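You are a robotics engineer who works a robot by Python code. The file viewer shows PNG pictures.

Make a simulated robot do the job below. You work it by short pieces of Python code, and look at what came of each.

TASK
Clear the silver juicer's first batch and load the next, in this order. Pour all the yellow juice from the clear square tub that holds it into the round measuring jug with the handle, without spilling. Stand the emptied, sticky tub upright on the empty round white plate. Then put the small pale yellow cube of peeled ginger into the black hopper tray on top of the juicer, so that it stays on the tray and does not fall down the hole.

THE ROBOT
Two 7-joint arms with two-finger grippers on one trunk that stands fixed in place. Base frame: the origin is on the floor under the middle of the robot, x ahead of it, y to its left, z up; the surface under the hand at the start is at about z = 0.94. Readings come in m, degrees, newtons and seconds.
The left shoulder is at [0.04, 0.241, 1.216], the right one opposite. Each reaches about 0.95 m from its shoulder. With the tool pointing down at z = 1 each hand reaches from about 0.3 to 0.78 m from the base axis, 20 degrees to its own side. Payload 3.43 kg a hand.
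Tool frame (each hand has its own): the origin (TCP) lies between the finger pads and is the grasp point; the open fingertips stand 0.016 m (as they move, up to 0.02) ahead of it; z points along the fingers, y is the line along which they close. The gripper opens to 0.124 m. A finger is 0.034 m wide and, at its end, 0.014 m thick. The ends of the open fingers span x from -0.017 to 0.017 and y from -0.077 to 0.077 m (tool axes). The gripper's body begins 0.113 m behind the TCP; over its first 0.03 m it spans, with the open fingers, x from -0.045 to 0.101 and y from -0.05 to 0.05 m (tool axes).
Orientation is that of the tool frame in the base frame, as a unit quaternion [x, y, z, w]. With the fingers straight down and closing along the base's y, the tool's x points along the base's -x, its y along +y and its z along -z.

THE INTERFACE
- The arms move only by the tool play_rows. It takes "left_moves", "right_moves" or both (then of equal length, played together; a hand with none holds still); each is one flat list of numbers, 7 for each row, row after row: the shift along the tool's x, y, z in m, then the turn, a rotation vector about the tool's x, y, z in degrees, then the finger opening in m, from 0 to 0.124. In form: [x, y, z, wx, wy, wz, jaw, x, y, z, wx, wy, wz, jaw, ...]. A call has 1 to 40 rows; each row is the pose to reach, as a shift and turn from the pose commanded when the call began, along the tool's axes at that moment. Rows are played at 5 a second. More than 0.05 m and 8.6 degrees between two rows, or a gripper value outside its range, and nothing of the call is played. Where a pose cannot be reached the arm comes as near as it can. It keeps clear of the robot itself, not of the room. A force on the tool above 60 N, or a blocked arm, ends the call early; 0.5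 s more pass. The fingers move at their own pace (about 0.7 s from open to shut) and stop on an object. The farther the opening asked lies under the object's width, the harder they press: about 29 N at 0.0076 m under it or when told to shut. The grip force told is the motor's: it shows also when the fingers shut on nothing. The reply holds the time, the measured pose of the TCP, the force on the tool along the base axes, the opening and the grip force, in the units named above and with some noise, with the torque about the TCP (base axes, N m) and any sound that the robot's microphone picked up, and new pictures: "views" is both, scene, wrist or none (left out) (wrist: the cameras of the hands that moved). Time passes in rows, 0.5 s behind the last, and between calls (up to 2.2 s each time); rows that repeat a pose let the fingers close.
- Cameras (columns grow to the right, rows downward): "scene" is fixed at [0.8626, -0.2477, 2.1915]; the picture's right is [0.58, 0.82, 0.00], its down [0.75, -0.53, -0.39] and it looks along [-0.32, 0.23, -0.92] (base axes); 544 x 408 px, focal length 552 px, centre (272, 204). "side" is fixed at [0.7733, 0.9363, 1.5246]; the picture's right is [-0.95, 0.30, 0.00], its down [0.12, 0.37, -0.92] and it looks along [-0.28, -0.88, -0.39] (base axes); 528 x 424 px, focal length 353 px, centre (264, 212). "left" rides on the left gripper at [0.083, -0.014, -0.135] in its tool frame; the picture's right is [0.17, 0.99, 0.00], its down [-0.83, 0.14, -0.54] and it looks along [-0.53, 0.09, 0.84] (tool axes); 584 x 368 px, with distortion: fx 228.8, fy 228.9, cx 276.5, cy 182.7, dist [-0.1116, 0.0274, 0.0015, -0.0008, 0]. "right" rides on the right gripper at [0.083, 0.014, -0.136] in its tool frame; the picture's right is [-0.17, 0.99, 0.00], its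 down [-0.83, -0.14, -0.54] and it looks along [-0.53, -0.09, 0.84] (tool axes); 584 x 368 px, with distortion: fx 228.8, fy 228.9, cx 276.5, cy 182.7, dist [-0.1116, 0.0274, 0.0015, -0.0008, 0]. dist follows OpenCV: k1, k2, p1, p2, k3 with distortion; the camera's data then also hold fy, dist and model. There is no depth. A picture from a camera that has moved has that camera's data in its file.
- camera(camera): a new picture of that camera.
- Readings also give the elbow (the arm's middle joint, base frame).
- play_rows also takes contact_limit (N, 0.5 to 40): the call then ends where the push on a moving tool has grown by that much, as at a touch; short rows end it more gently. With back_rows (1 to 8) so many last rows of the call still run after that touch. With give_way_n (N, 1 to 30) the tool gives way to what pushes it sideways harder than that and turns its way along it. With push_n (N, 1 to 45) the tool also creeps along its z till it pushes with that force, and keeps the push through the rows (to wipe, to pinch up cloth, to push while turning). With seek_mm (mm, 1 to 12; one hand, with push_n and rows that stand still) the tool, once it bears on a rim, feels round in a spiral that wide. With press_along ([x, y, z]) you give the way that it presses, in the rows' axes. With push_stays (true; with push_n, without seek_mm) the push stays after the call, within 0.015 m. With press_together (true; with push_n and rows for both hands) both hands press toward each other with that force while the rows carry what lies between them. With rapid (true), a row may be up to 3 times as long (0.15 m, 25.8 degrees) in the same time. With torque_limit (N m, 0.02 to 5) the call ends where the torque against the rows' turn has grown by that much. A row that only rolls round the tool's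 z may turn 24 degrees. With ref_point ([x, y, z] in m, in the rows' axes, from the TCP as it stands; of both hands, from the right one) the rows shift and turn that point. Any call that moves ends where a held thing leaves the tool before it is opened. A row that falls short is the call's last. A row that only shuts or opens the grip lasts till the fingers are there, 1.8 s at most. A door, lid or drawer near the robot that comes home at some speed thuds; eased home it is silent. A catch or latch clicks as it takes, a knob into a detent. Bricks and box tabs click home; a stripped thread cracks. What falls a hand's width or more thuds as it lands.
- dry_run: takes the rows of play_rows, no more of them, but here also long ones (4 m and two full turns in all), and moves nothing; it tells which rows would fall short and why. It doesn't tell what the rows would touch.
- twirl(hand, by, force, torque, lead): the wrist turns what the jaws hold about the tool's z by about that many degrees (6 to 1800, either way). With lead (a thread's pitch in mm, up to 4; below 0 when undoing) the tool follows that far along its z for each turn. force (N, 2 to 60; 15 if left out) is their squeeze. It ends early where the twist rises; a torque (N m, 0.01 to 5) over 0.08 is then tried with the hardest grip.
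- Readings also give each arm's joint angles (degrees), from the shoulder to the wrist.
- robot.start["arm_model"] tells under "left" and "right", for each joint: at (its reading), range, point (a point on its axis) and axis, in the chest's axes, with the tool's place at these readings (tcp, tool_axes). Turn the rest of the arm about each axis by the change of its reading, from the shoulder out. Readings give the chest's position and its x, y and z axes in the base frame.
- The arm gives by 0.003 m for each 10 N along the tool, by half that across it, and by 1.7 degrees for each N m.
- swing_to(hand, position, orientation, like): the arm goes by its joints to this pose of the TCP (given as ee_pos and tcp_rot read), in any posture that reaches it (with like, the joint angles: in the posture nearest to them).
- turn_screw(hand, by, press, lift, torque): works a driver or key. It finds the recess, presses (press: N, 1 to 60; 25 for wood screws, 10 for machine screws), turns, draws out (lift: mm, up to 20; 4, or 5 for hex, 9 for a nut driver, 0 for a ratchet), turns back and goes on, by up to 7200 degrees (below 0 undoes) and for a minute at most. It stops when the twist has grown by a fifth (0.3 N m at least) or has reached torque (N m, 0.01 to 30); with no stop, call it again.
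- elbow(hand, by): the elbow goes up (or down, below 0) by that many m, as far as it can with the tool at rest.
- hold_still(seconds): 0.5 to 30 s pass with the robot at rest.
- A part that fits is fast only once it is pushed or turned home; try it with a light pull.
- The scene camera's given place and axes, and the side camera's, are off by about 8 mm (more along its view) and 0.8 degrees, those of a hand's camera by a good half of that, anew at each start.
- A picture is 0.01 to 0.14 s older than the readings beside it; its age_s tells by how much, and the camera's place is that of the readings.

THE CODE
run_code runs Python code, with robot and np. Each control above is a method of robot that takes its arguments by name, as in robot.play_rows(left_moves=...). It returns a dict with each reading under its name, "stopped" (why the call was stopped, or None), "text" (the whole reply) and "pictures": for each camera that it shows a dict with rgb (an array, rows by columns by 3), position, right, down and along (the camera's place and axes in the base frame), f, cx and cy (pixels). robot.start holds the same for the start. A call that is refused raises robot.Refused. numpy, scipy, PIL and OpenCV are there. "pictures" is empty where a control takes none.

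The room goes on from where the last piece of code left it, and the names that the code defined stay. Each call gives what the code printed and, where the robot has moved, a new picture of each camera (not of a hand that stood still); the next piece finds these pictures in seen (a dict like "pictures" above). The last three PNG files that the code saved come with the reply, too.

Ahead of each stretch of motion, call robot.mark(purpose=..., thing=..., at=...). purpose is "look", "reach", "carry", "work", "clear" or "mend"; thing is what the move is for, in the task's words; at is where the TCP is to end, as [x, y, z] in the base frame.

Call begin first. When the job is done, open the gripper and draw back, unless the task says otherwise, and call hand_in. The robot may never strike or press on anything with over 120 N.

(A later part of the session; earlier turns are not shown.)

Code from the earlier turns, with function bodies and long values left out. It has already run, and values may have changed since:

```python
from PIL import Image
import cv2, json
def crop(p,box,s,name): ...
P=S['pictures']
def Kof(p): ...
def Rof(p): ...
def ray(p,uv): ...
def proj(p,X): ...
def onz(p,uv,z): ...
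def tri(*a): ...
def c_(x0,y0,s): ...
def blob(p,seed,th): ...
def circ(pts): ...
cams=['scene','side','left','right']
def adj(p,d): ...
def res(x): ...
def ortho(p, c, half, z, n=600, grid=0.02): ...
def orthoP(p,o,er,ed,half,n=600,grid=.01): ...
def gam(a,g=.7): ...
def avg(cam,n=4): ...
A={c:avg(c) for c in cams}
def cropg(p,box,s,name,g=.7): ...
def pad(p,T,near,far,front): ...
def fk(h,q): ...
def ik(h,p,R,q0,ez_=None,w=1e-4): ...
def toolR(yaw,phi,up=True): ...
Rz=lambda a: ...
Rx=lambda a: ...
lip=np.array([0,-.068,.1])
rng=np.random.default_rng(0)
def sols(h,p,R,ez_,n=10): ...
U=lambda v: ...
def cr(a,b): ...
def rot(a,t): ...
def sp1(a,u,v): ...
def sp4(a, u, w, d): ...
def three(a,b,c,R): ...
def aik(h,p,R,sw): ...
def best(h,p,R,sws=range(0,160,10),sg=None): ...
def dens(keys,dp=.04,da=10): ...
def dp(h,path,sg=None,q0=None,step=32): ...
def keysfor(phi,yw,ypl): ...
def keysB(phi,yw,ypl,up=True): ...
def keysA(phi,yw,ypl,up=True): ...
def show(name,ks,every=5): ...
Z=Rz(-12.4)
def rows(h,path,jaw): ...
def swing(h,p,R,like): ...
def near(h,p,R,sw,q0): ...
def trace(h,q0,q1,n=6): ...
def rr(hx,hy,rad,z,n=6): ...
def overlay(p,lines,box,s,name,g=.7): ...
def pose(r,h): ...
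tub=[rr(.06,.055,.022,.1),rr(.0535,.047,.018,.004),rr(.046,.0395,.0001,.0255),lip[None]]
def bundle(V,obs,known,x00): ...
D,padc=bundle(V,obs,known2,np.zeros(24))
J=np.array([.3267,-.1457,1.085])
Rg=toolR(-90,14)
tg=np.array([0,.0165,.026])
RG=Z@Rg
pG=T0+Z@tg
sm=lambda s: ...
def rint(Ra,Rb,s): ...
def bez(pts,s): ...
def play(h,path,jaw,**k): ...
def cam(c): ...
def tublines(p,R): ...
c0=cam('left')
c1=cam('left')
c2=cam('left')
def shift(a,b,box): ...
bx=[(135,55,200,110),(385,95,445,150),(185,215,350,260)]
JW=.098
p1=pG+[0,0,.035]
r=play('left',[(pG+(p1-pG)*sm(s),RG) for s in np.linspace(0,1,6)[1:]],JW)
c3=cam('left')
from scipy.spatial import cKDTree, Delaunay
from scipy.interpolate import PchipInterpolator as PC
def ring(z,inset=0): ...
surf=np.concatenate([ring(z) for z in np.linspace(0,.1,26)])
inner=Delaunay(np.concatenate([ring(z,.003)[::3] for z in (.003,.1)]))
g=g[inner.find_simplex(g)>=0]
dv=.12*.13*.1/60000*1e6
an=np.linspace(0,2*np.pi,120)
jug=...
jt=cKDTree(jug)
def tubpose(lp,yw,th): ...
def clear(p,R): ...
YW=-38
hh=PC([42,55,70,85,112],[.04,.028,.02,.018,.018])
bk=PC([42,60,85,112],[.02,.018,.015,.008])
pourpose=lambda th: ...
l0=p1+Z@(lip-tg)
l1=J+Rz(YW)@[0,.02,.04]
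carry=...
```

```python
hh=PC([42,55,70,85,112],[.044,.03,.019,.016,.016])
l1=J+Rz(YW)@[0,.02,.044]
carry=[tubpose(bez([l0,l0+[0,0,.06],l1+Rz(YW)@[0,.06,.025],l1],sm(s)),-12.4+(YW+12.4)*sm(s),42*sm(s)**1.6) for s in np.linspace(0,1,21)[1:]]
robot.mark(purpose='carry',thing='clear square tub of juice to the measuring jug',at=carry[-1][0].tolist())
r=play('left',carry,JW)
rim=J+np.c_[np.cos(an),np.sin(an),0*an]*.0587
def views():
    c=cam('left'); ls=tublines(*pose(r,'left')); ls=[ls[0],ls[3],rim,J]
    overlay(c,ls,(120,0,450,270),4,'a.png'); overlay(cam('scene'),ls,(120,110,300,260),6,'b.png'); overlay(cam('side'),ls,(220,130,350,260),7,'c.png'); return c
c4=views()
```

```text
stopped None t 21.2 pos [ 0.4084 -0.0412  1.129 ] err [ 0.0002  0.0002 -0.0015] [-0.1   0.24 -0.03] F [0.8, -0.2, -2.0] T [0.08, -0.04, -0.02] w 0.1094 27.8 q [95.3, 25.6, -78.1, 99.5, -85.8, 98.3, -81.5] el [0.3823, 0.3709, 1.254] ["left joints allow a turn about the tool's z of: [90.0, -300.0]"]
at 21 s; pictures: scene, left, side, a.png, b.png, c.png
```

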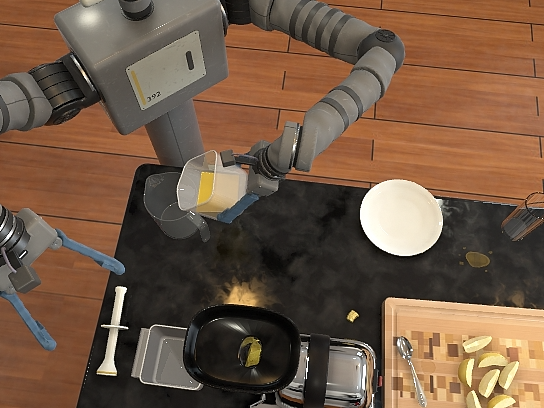

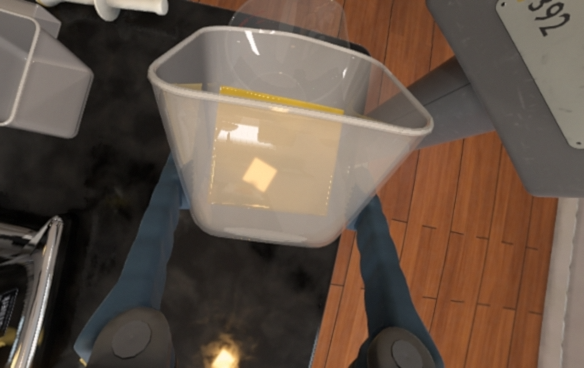

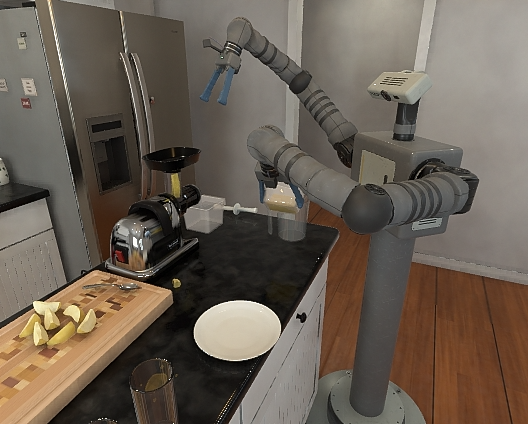

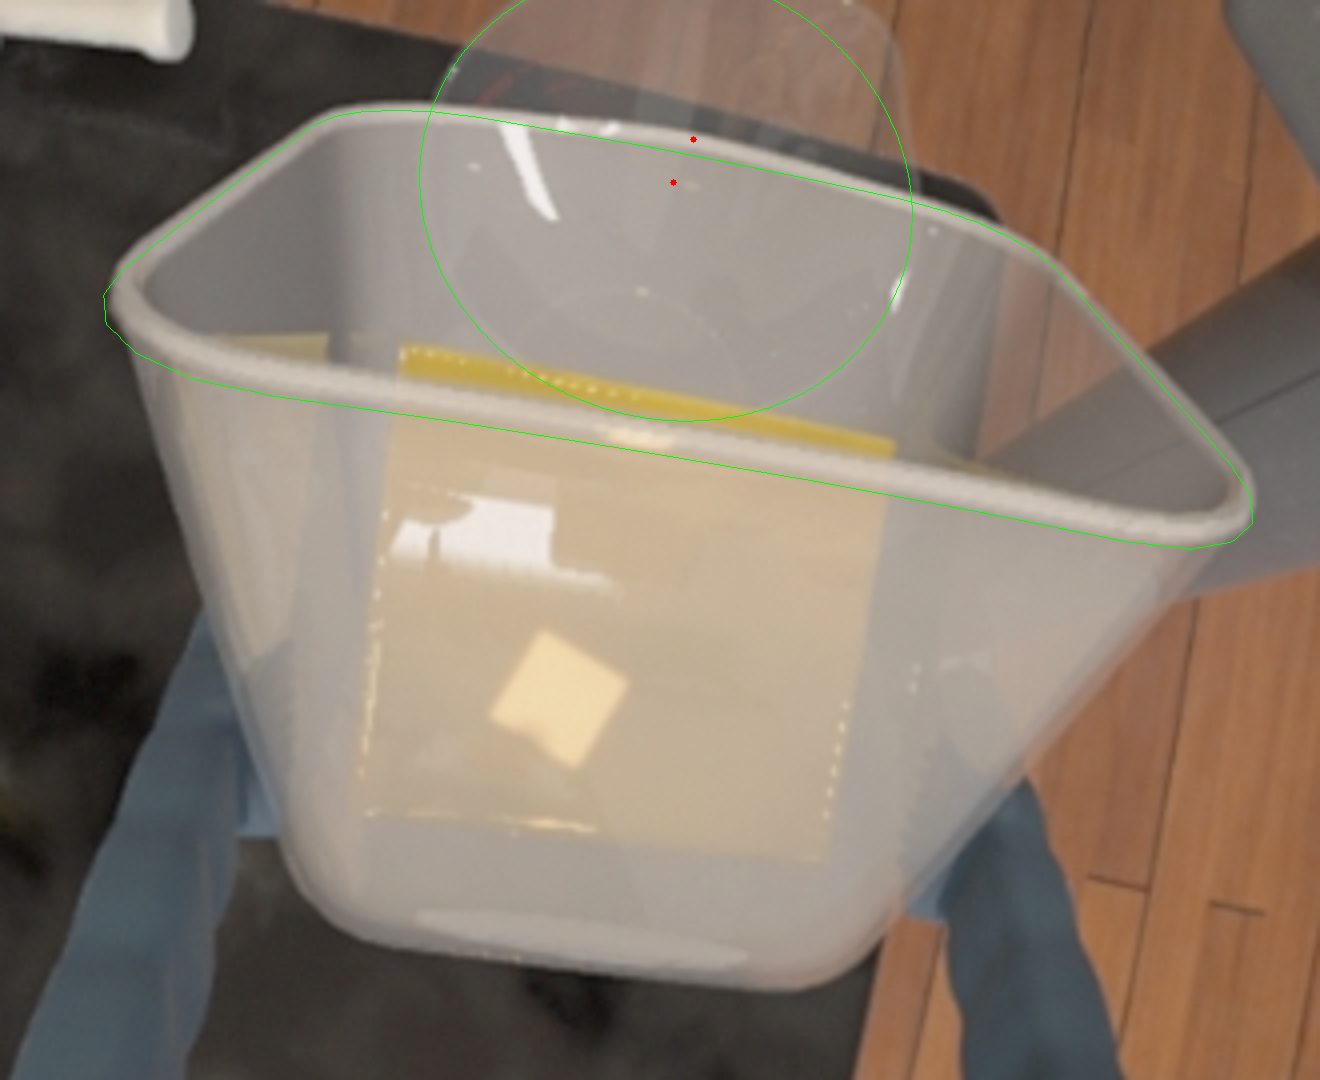

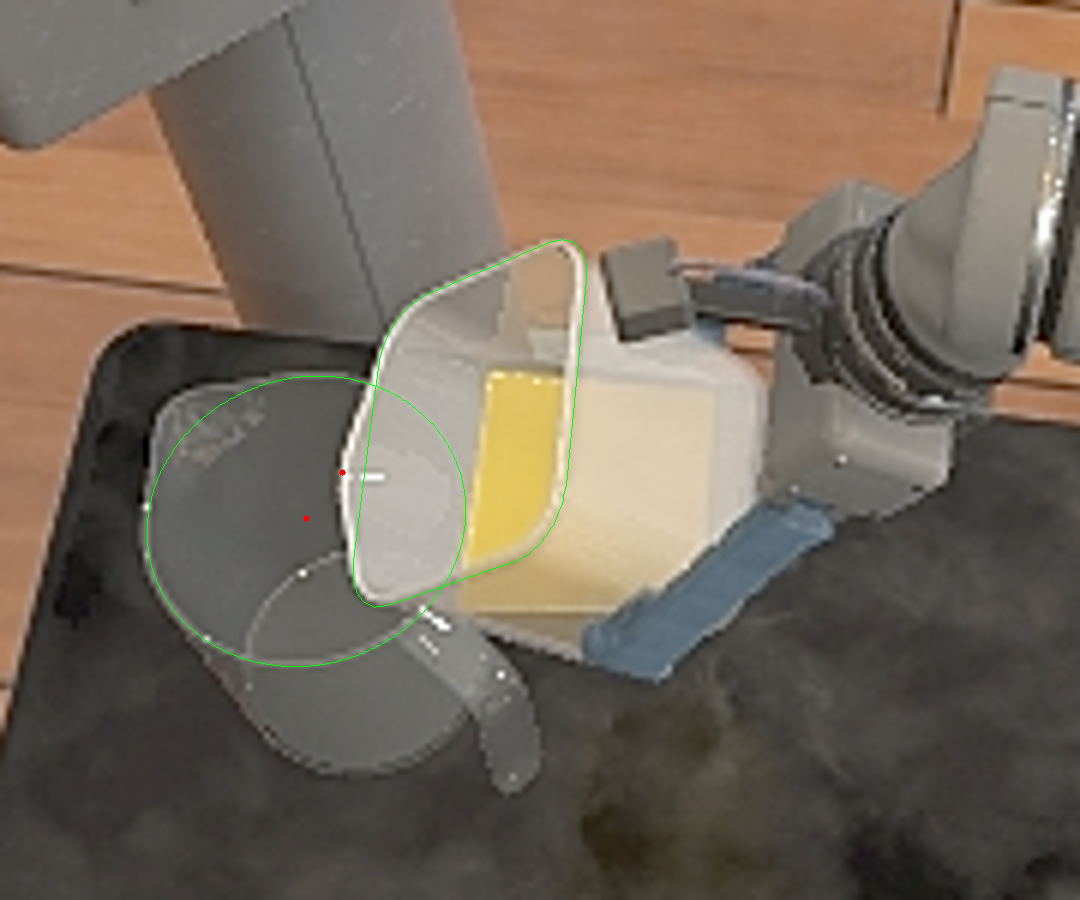

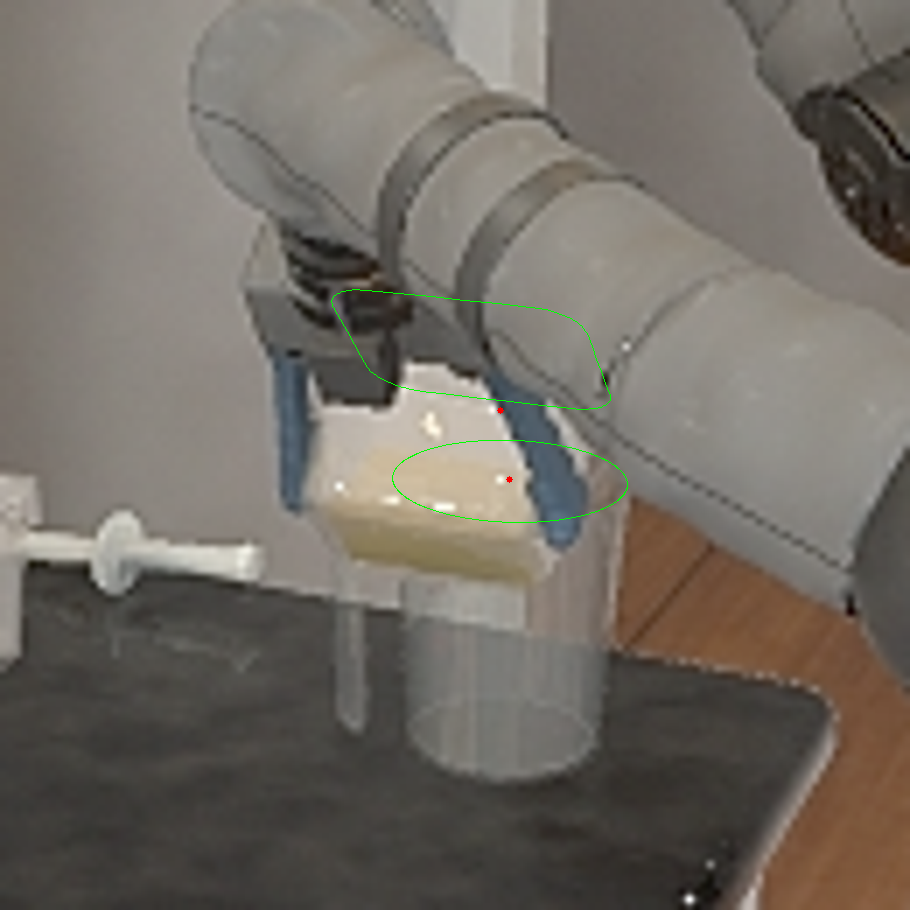

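```python
bk=PC([42,55,68,85,112],[.02,.013,.007,.009,.009]); hh=PC([42,55,70,85,112],[.044,.032,.018,.014,.014])
ths=PC([0,2,8,12,22],[42,45,59,64,72])(np.arange(1,23))
print([round(clear(*pourpose(t)),3) for t in ths])
path=[pourpose(t) for t in ths]
robot.mark(purpose='work',thing='pour the yellow juice into the measuring jug',at=path[-1][0].tolist())
r=play('left',path,JW); c5=views()
```

```text
[np.float64(0.012), np.float64(0.013), np.float64(0.013), np.float64(0.014), np.float64(0.015), np.float64(0.016), np.float64(0.017), np.float64(0.016), np.float64(0.016), np.float64(0.015), np.float64(0.015), np.float64(0.015), np.float64(0.015), np.float64(0.015), np.float64(0.015), np.float64(0.015), np.float64(0.016), np.float64(0.016), np.float64(0.016), np.float64(0.017), np.float64(0.017), np.float64(0.018)]
stopped None t 26.0 pos [ 0.3917 -0.0638  1.159 ] err [ 0.0011  0.0001 -0.0007] [-0.05  0.43 -0.16] F [0.7, -0.5, -2.4] T [0.03, -0.06, 0.0] w 0.1094 27.4 q [115.1, 11.2, -87.4, 99.1, -96.9, 109.4, -74.0] el [0.3718, 0.2836, 1.3723] ["left joints allow a turn about the tool's z of: [90.0, -250.0]"]
at 28 s; pictures: scene, left, side, a.png, b.png, c.png
```

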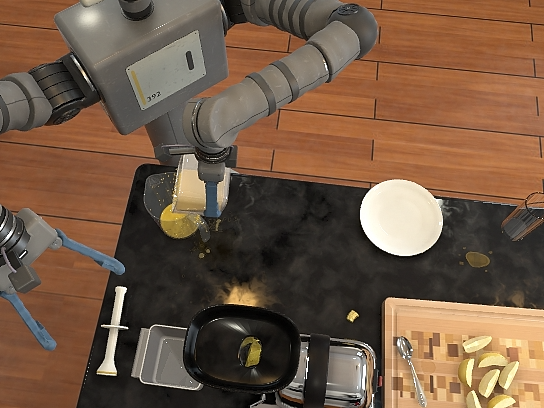

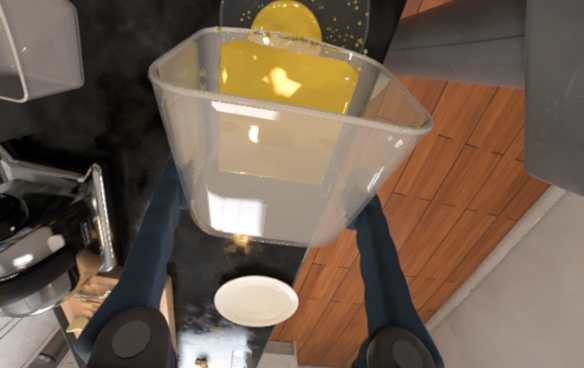

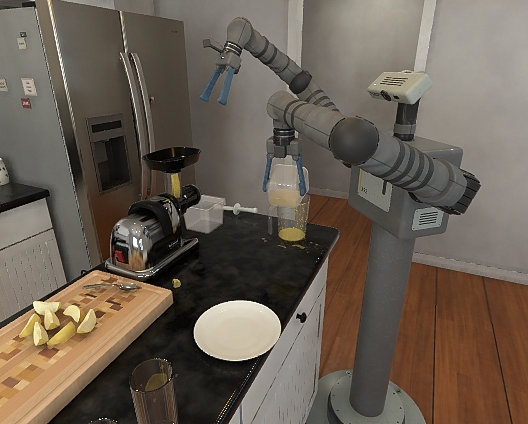

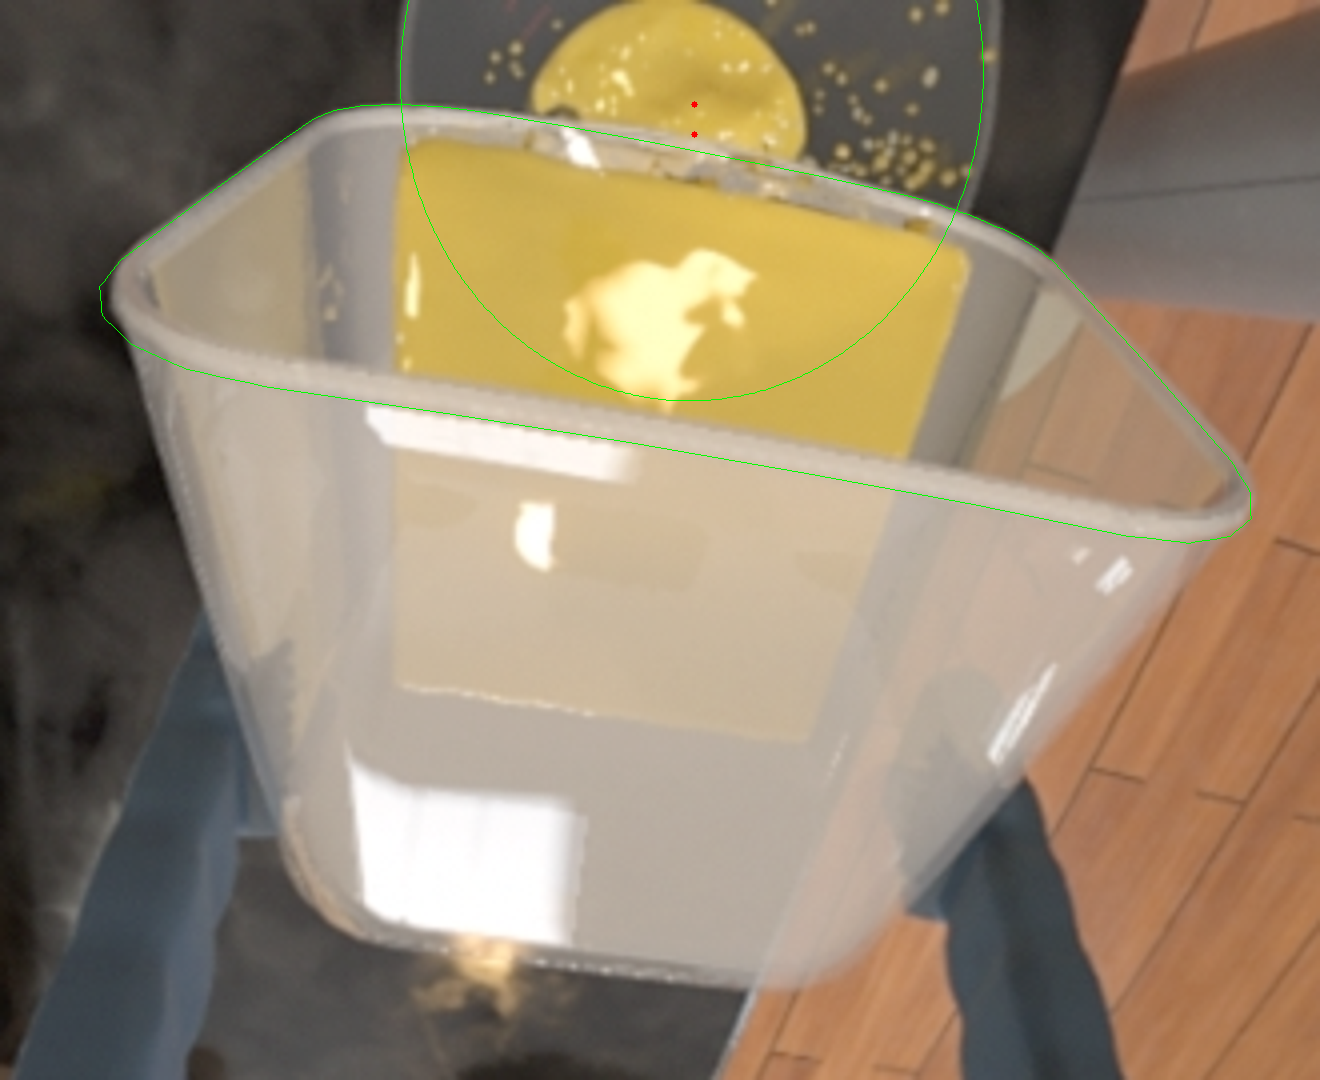

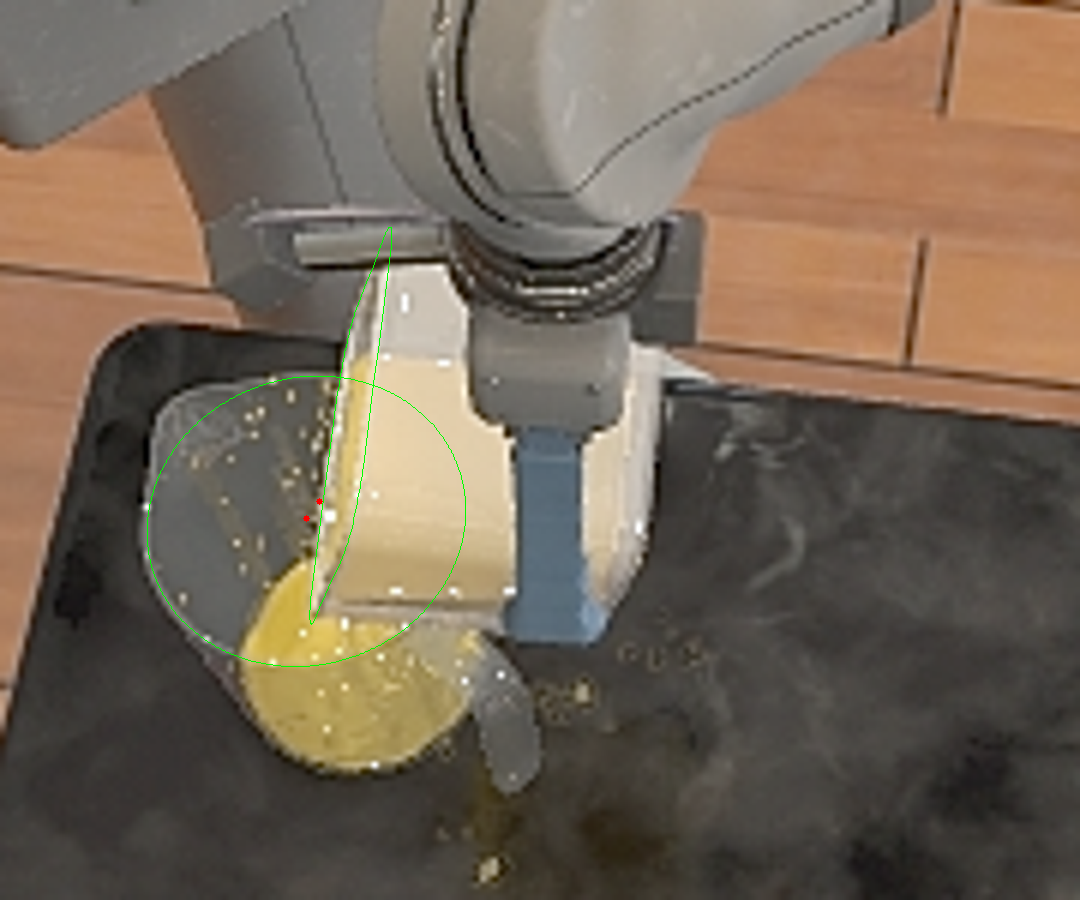

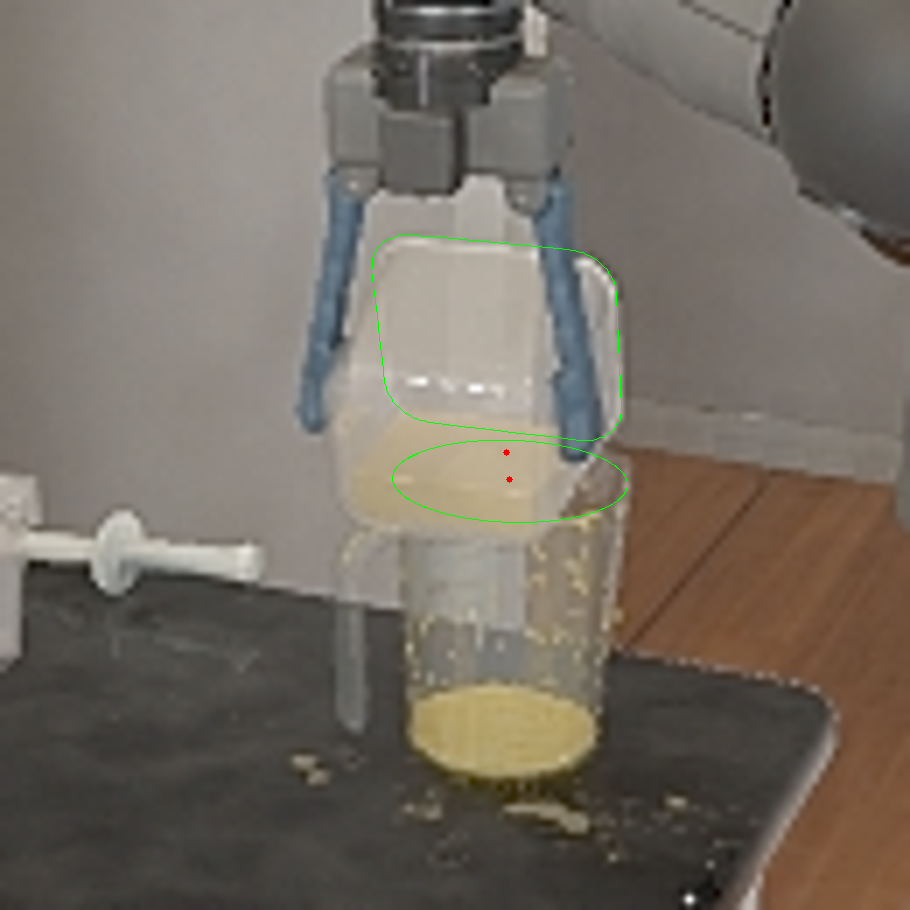

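```python
C={c:avg(c,3) for c in cams}
A0={c:adj({**P[c],'rgb':A[c]['rgb']},D[c]) for c in ('scene','side')}
c=(.37,-.1)
ims=[ortho(p,c,.15,.9395) for p in (C['scene'],C['side'],A0['scene'],C['right'])]
im=gam(np.vstack([np.hstack(ims[:2]),np.hstack(ims[2:])]))
p,R=pose(r,'left')
for l in tublines(p,R)[:2]+[rim]:
    for off in ((0,0),(600,0),(600,600)):
        cv2.polylines(im,[(np.c_[l[:,1]-c[1]+.15,l[:,0]-c[0]+.15]*2000+off).astype(np.int32)],False,(0,255,0),1)
Image.fromarray(im).save('a.png')
cropg(C['left'],(195,0,395,130),7,'b.png',.9)
cropg(C['right'],(20,130,260,368),5,'c.png')
```

```text
at 34 s; pictures: a.png, b.png, c.png
```

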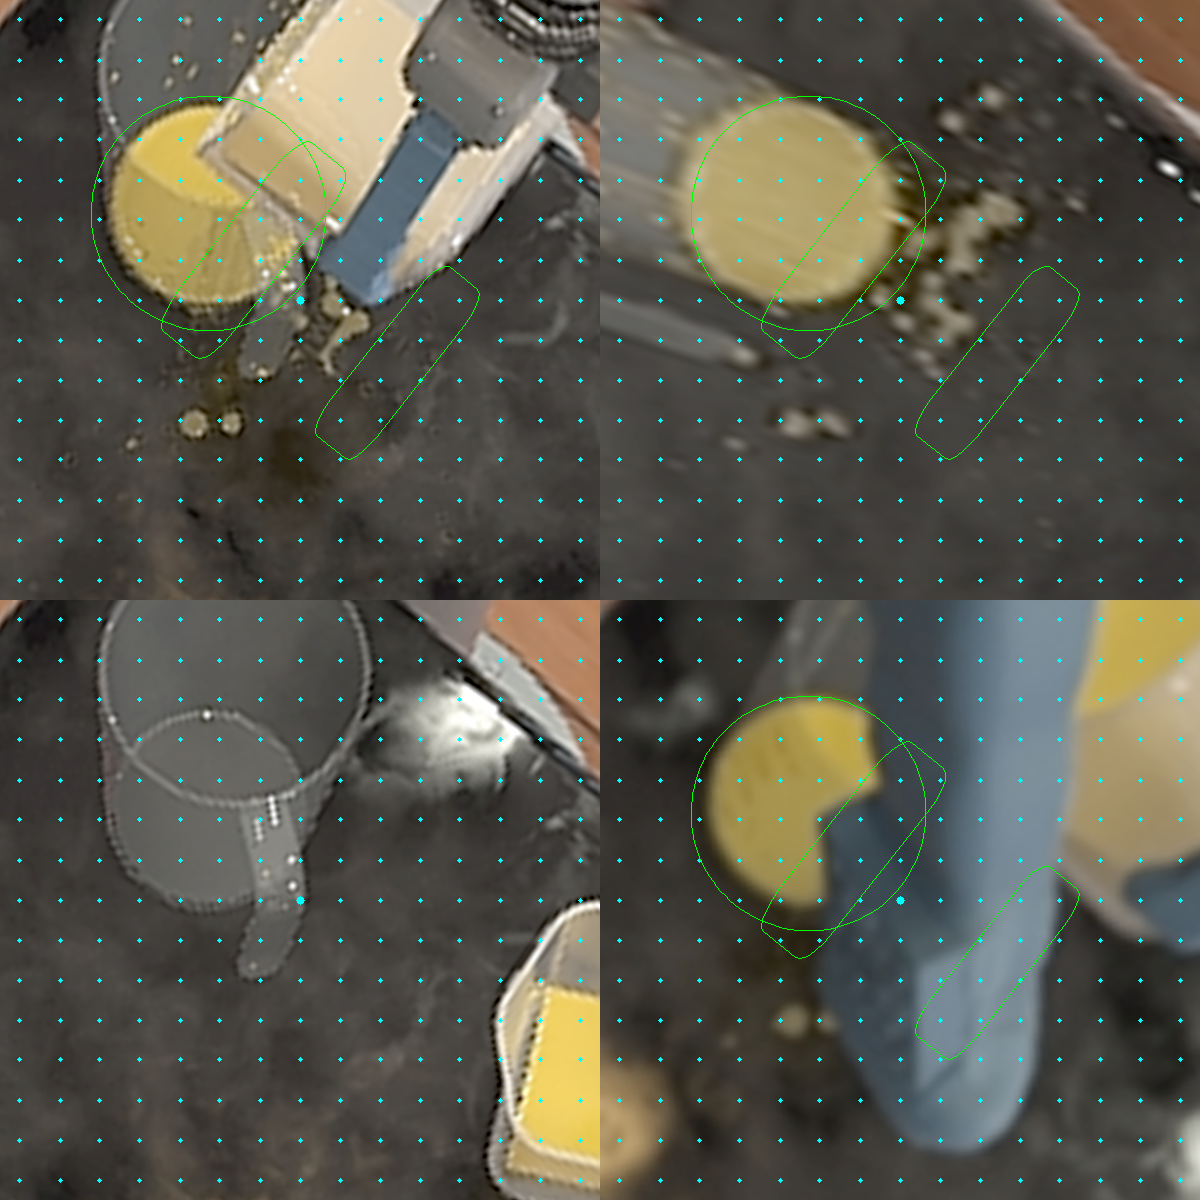

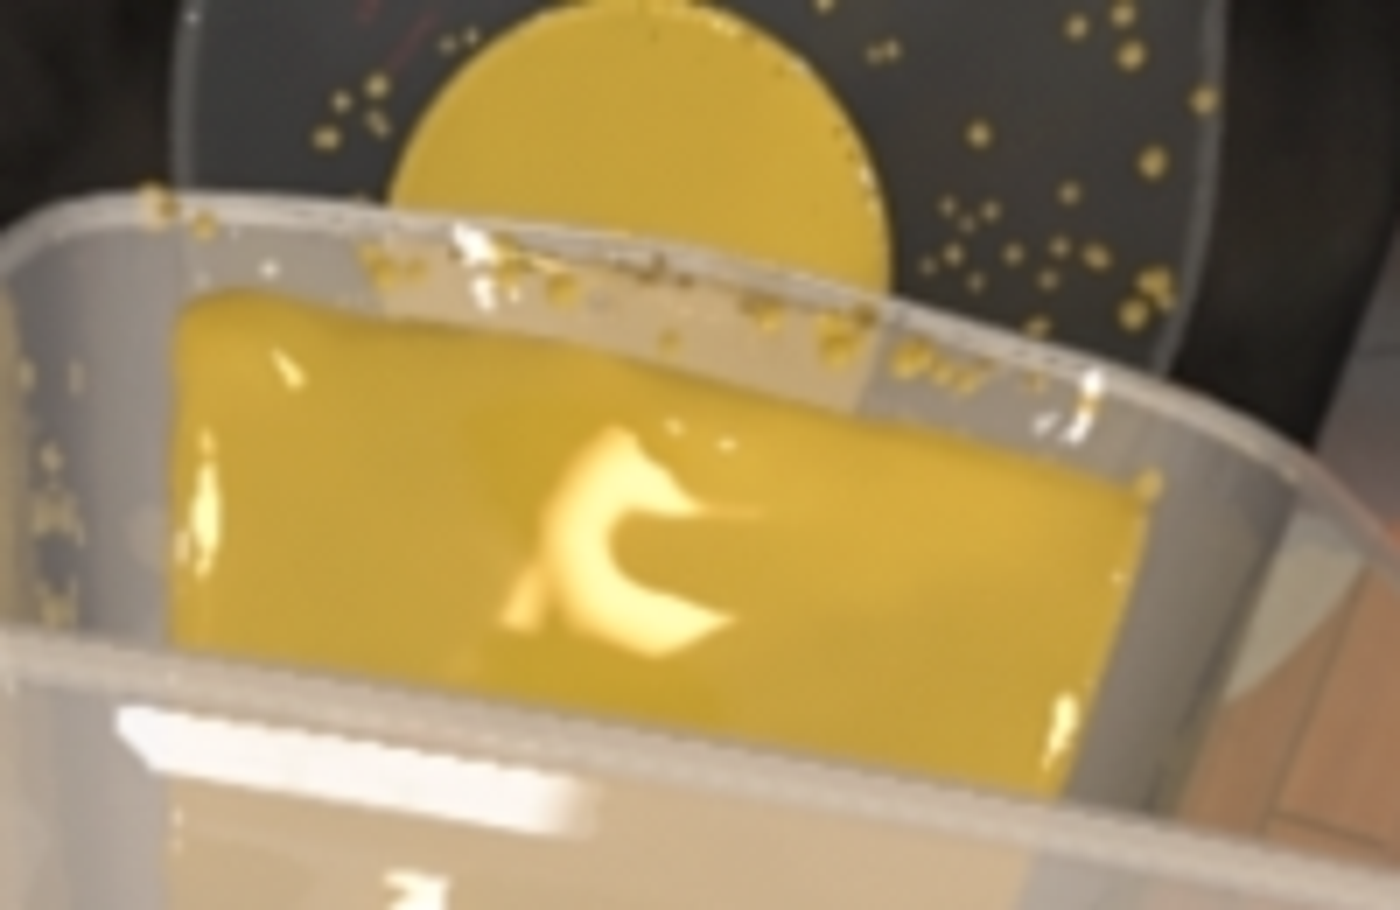

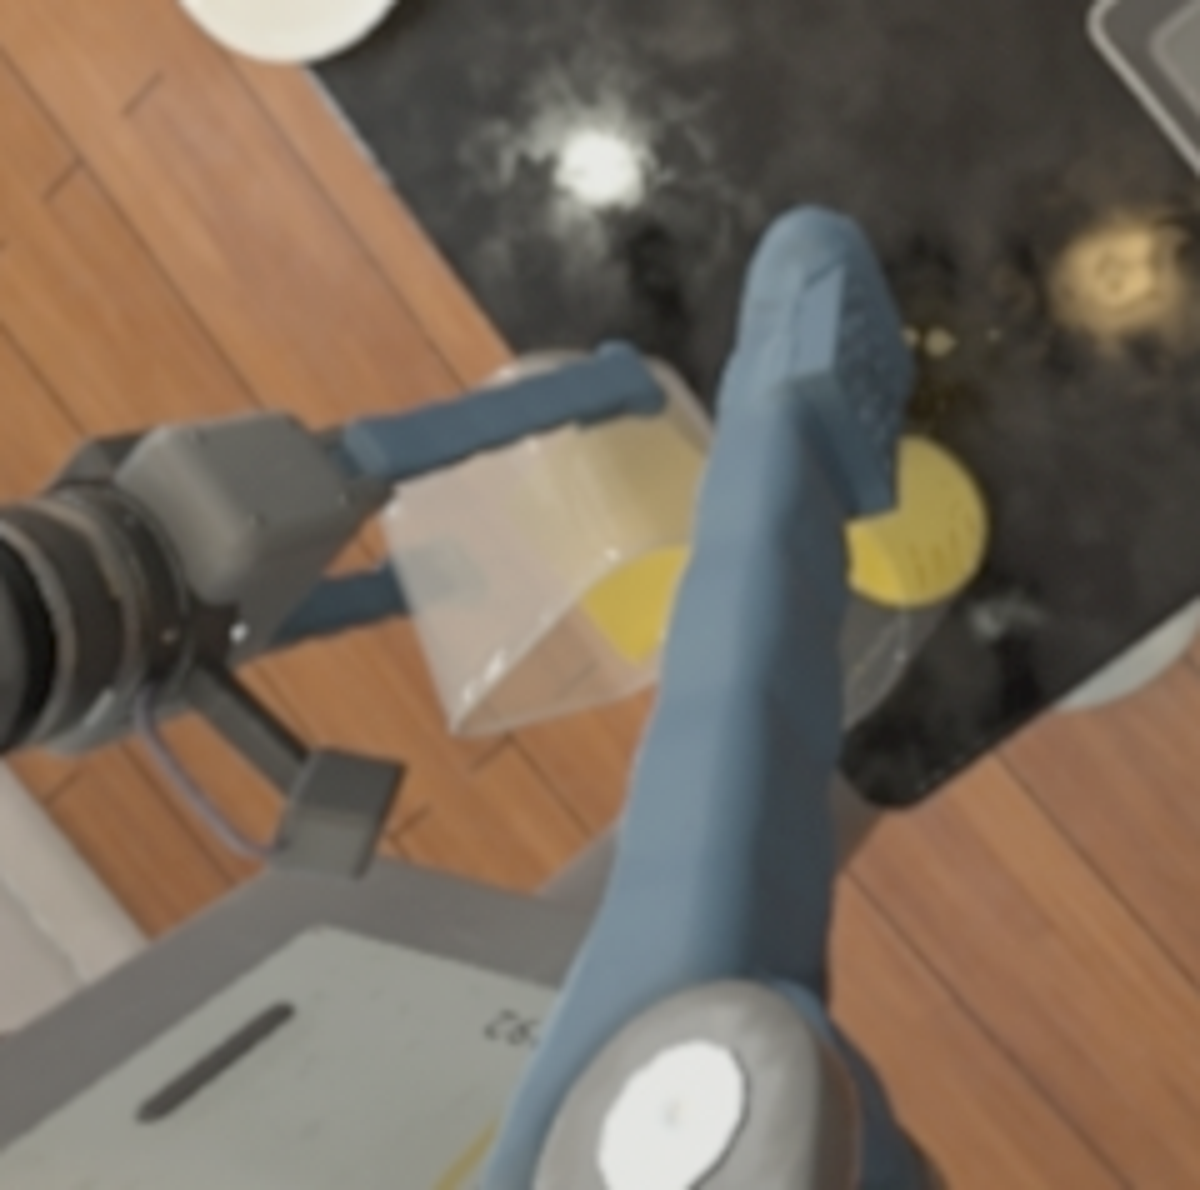

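```python
bk=PC([72,78,85,90,100,112],[.007,-.001,.002,.005,.009,.011]); hh=PC([72,78,85,90,112],[.017,.009,.004,.002,.002]); lt=PC([72,78,112],[0,-.002,-.002])
pourpose=lambda th:tubpose(J+Rz(YW)@[float(lt(th)),float(bk(th)),float(hh(th))],YW,th)
ths=[74.8,78,80.5,82.6,84.5,86.3,88.1,89.9,91.6,93.3,95,97,99.3,102,104.8,107.4,109.6,111.2,112]
path=[pourpose(t) for t in ths]
robot.mark(purpose='work',thing='pour the yellow juice into the measuring jug',at=path[-1][0].tolist())
r=play('left',path,JW); c6=views()
```

```text
stopped None t 38.9 pos [ 0.3559 -0.1053  1.192 ] err [ 0.0013  0.0014 -0.0011] [-0.21  0.08  0.35] F [0.0, -0.1, -0.6] T [-0.02, -0.01, 0.02] w 0.1088 26.7 q [134.8, -16.4, -95.7, 89.0, -113.6, 134.6, -81.1] el [0.2837, 0.1051, 1.4552] ["left joints allow a turn about the tool's z of: [0.0, -270.0]"]
at 40 s; pictures: scene, left, side, a.png, b.png, c.png
```

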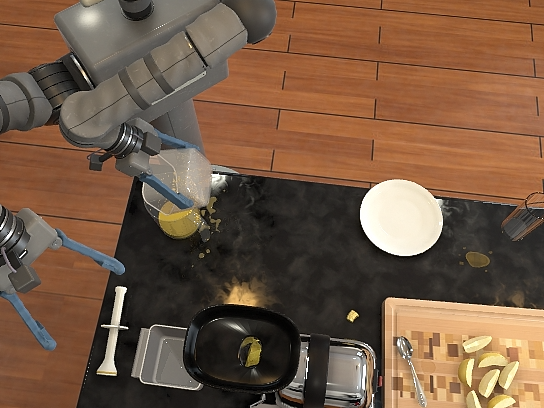

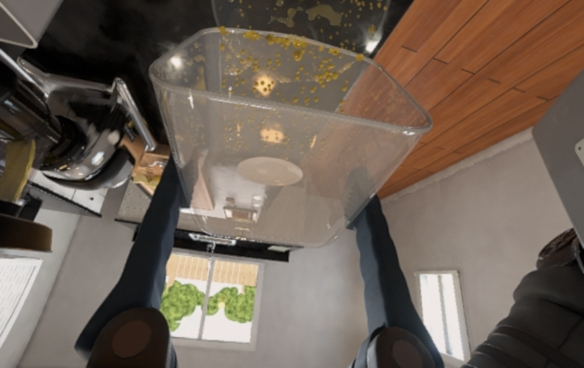

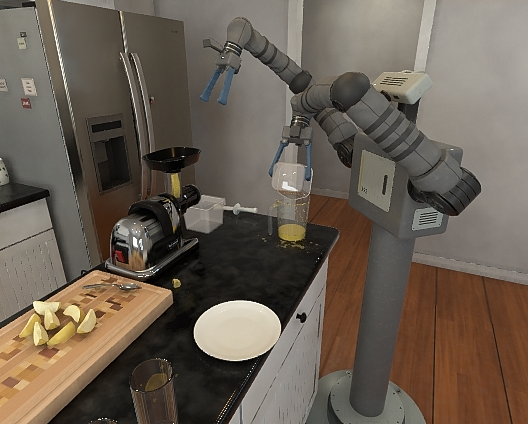

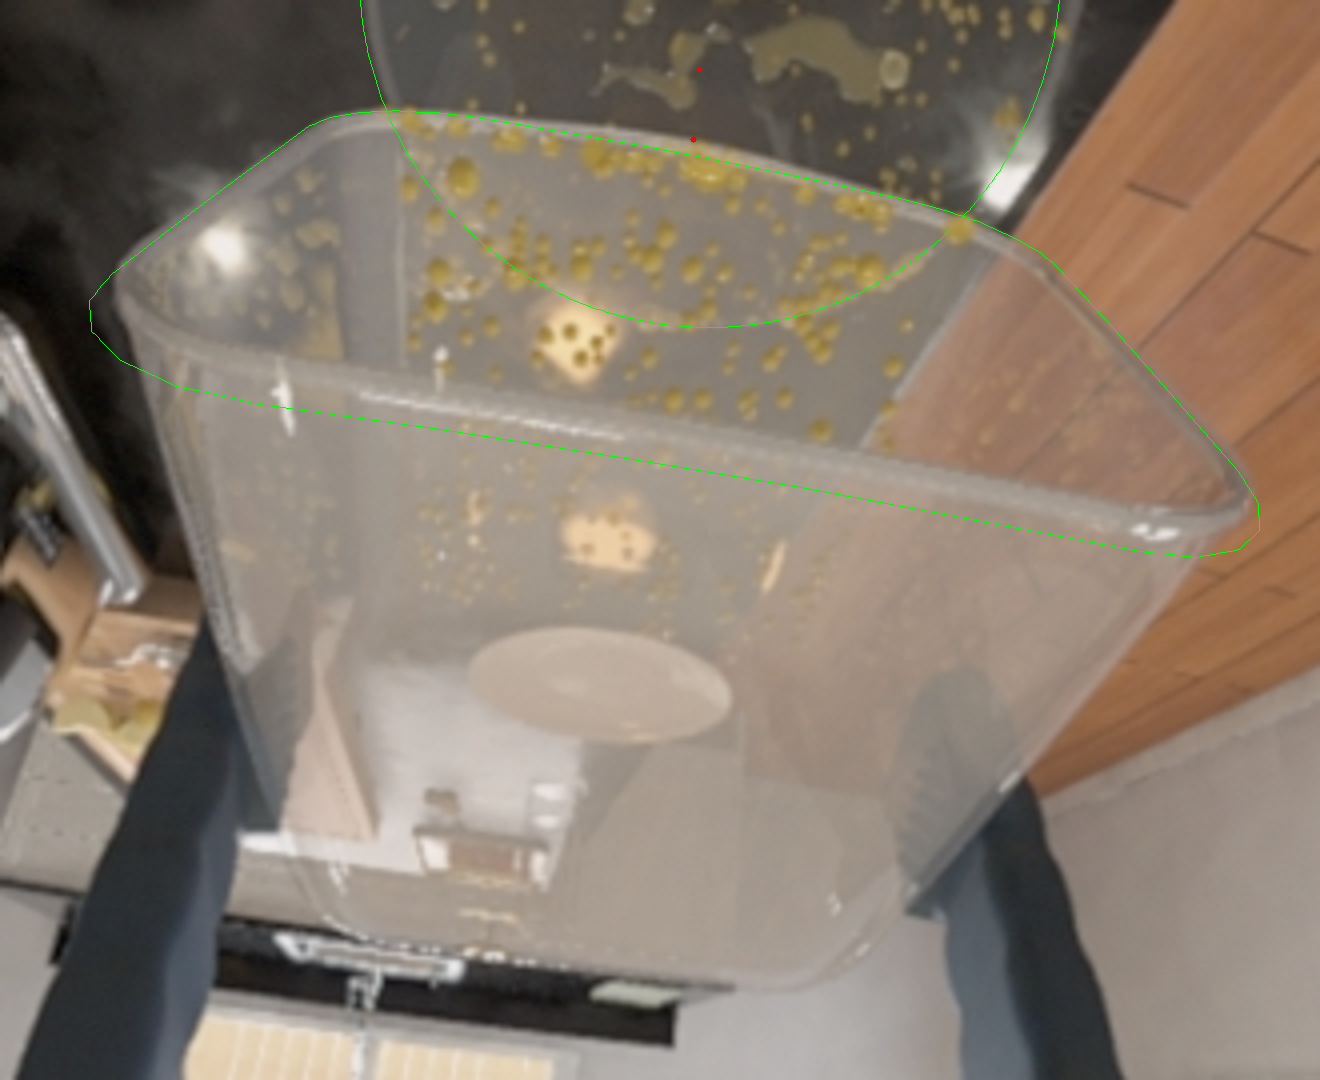

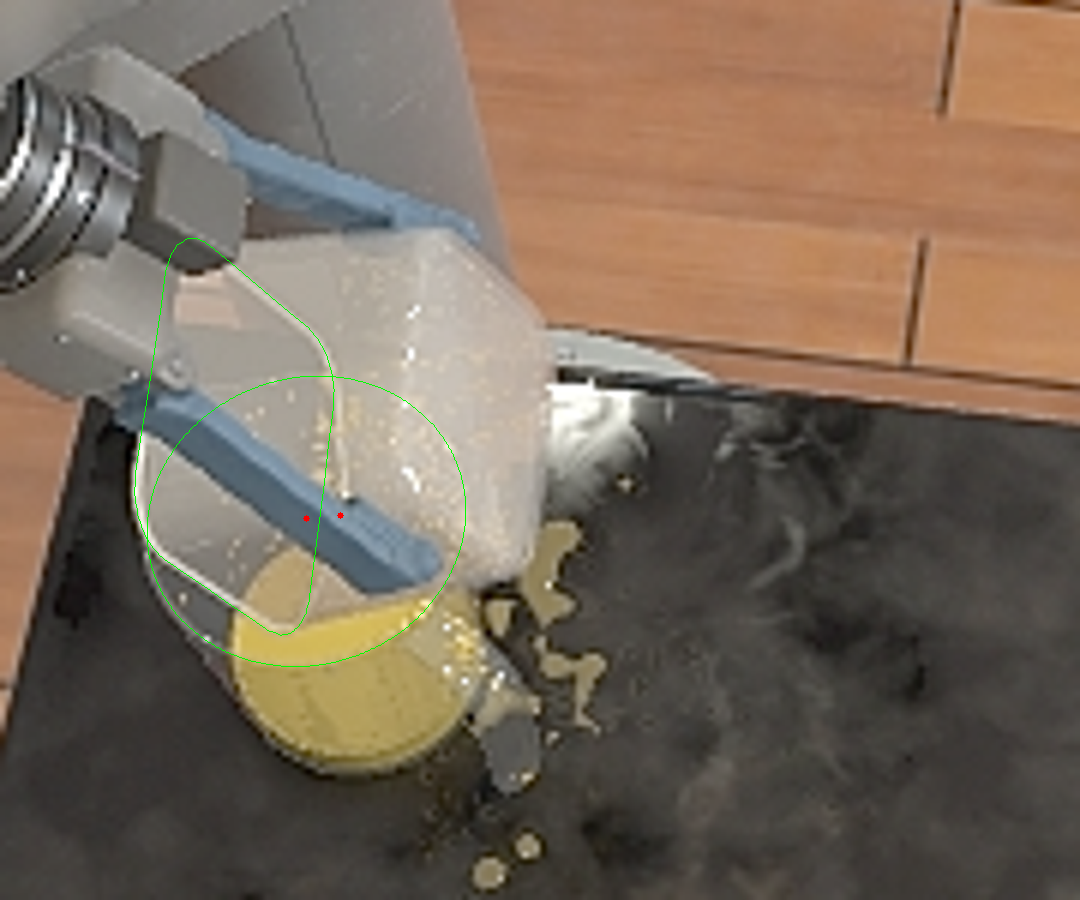

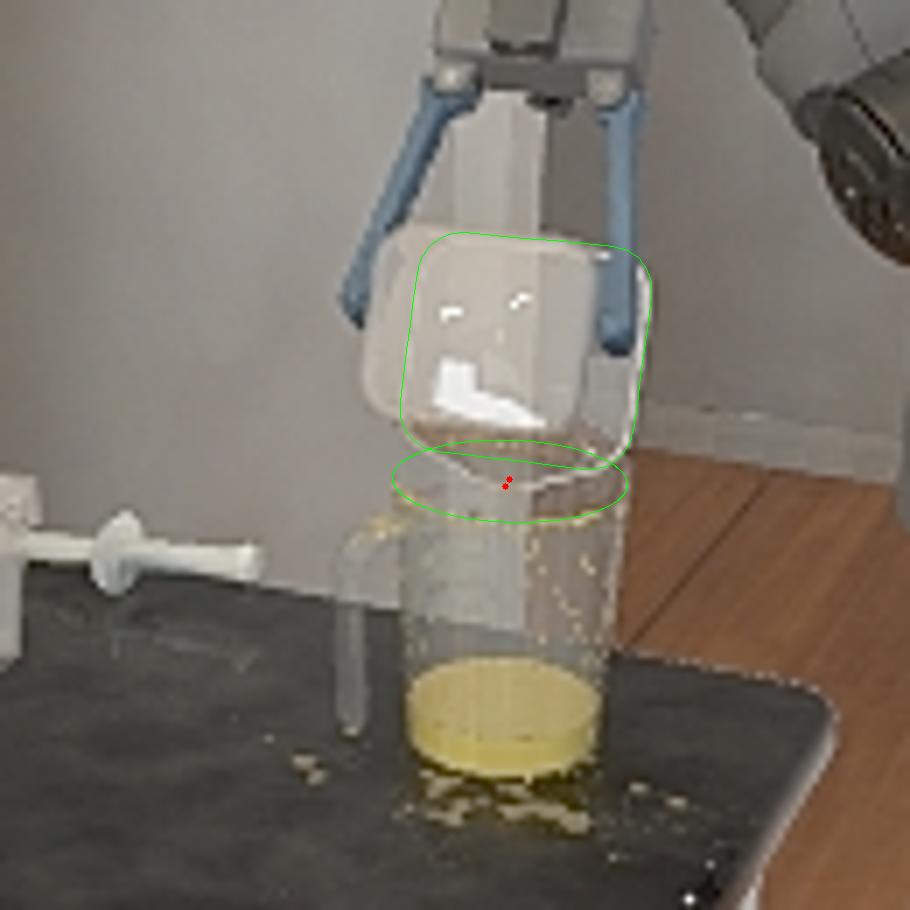

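```python
r=robot.hold_still(seconds=2.5); print(r['t'],r['left_width'],r['left_grip_force'],r['left_wrist_force'],r['left_ft_torque'])
c7=views()
```

```text
42.0 0.1088 26.9 [0.4, -0.6, -1.0] [-0.02, -0.03, 0.01]
at 42 s; pictures: scene, side, a.png, b.png, c.png
```

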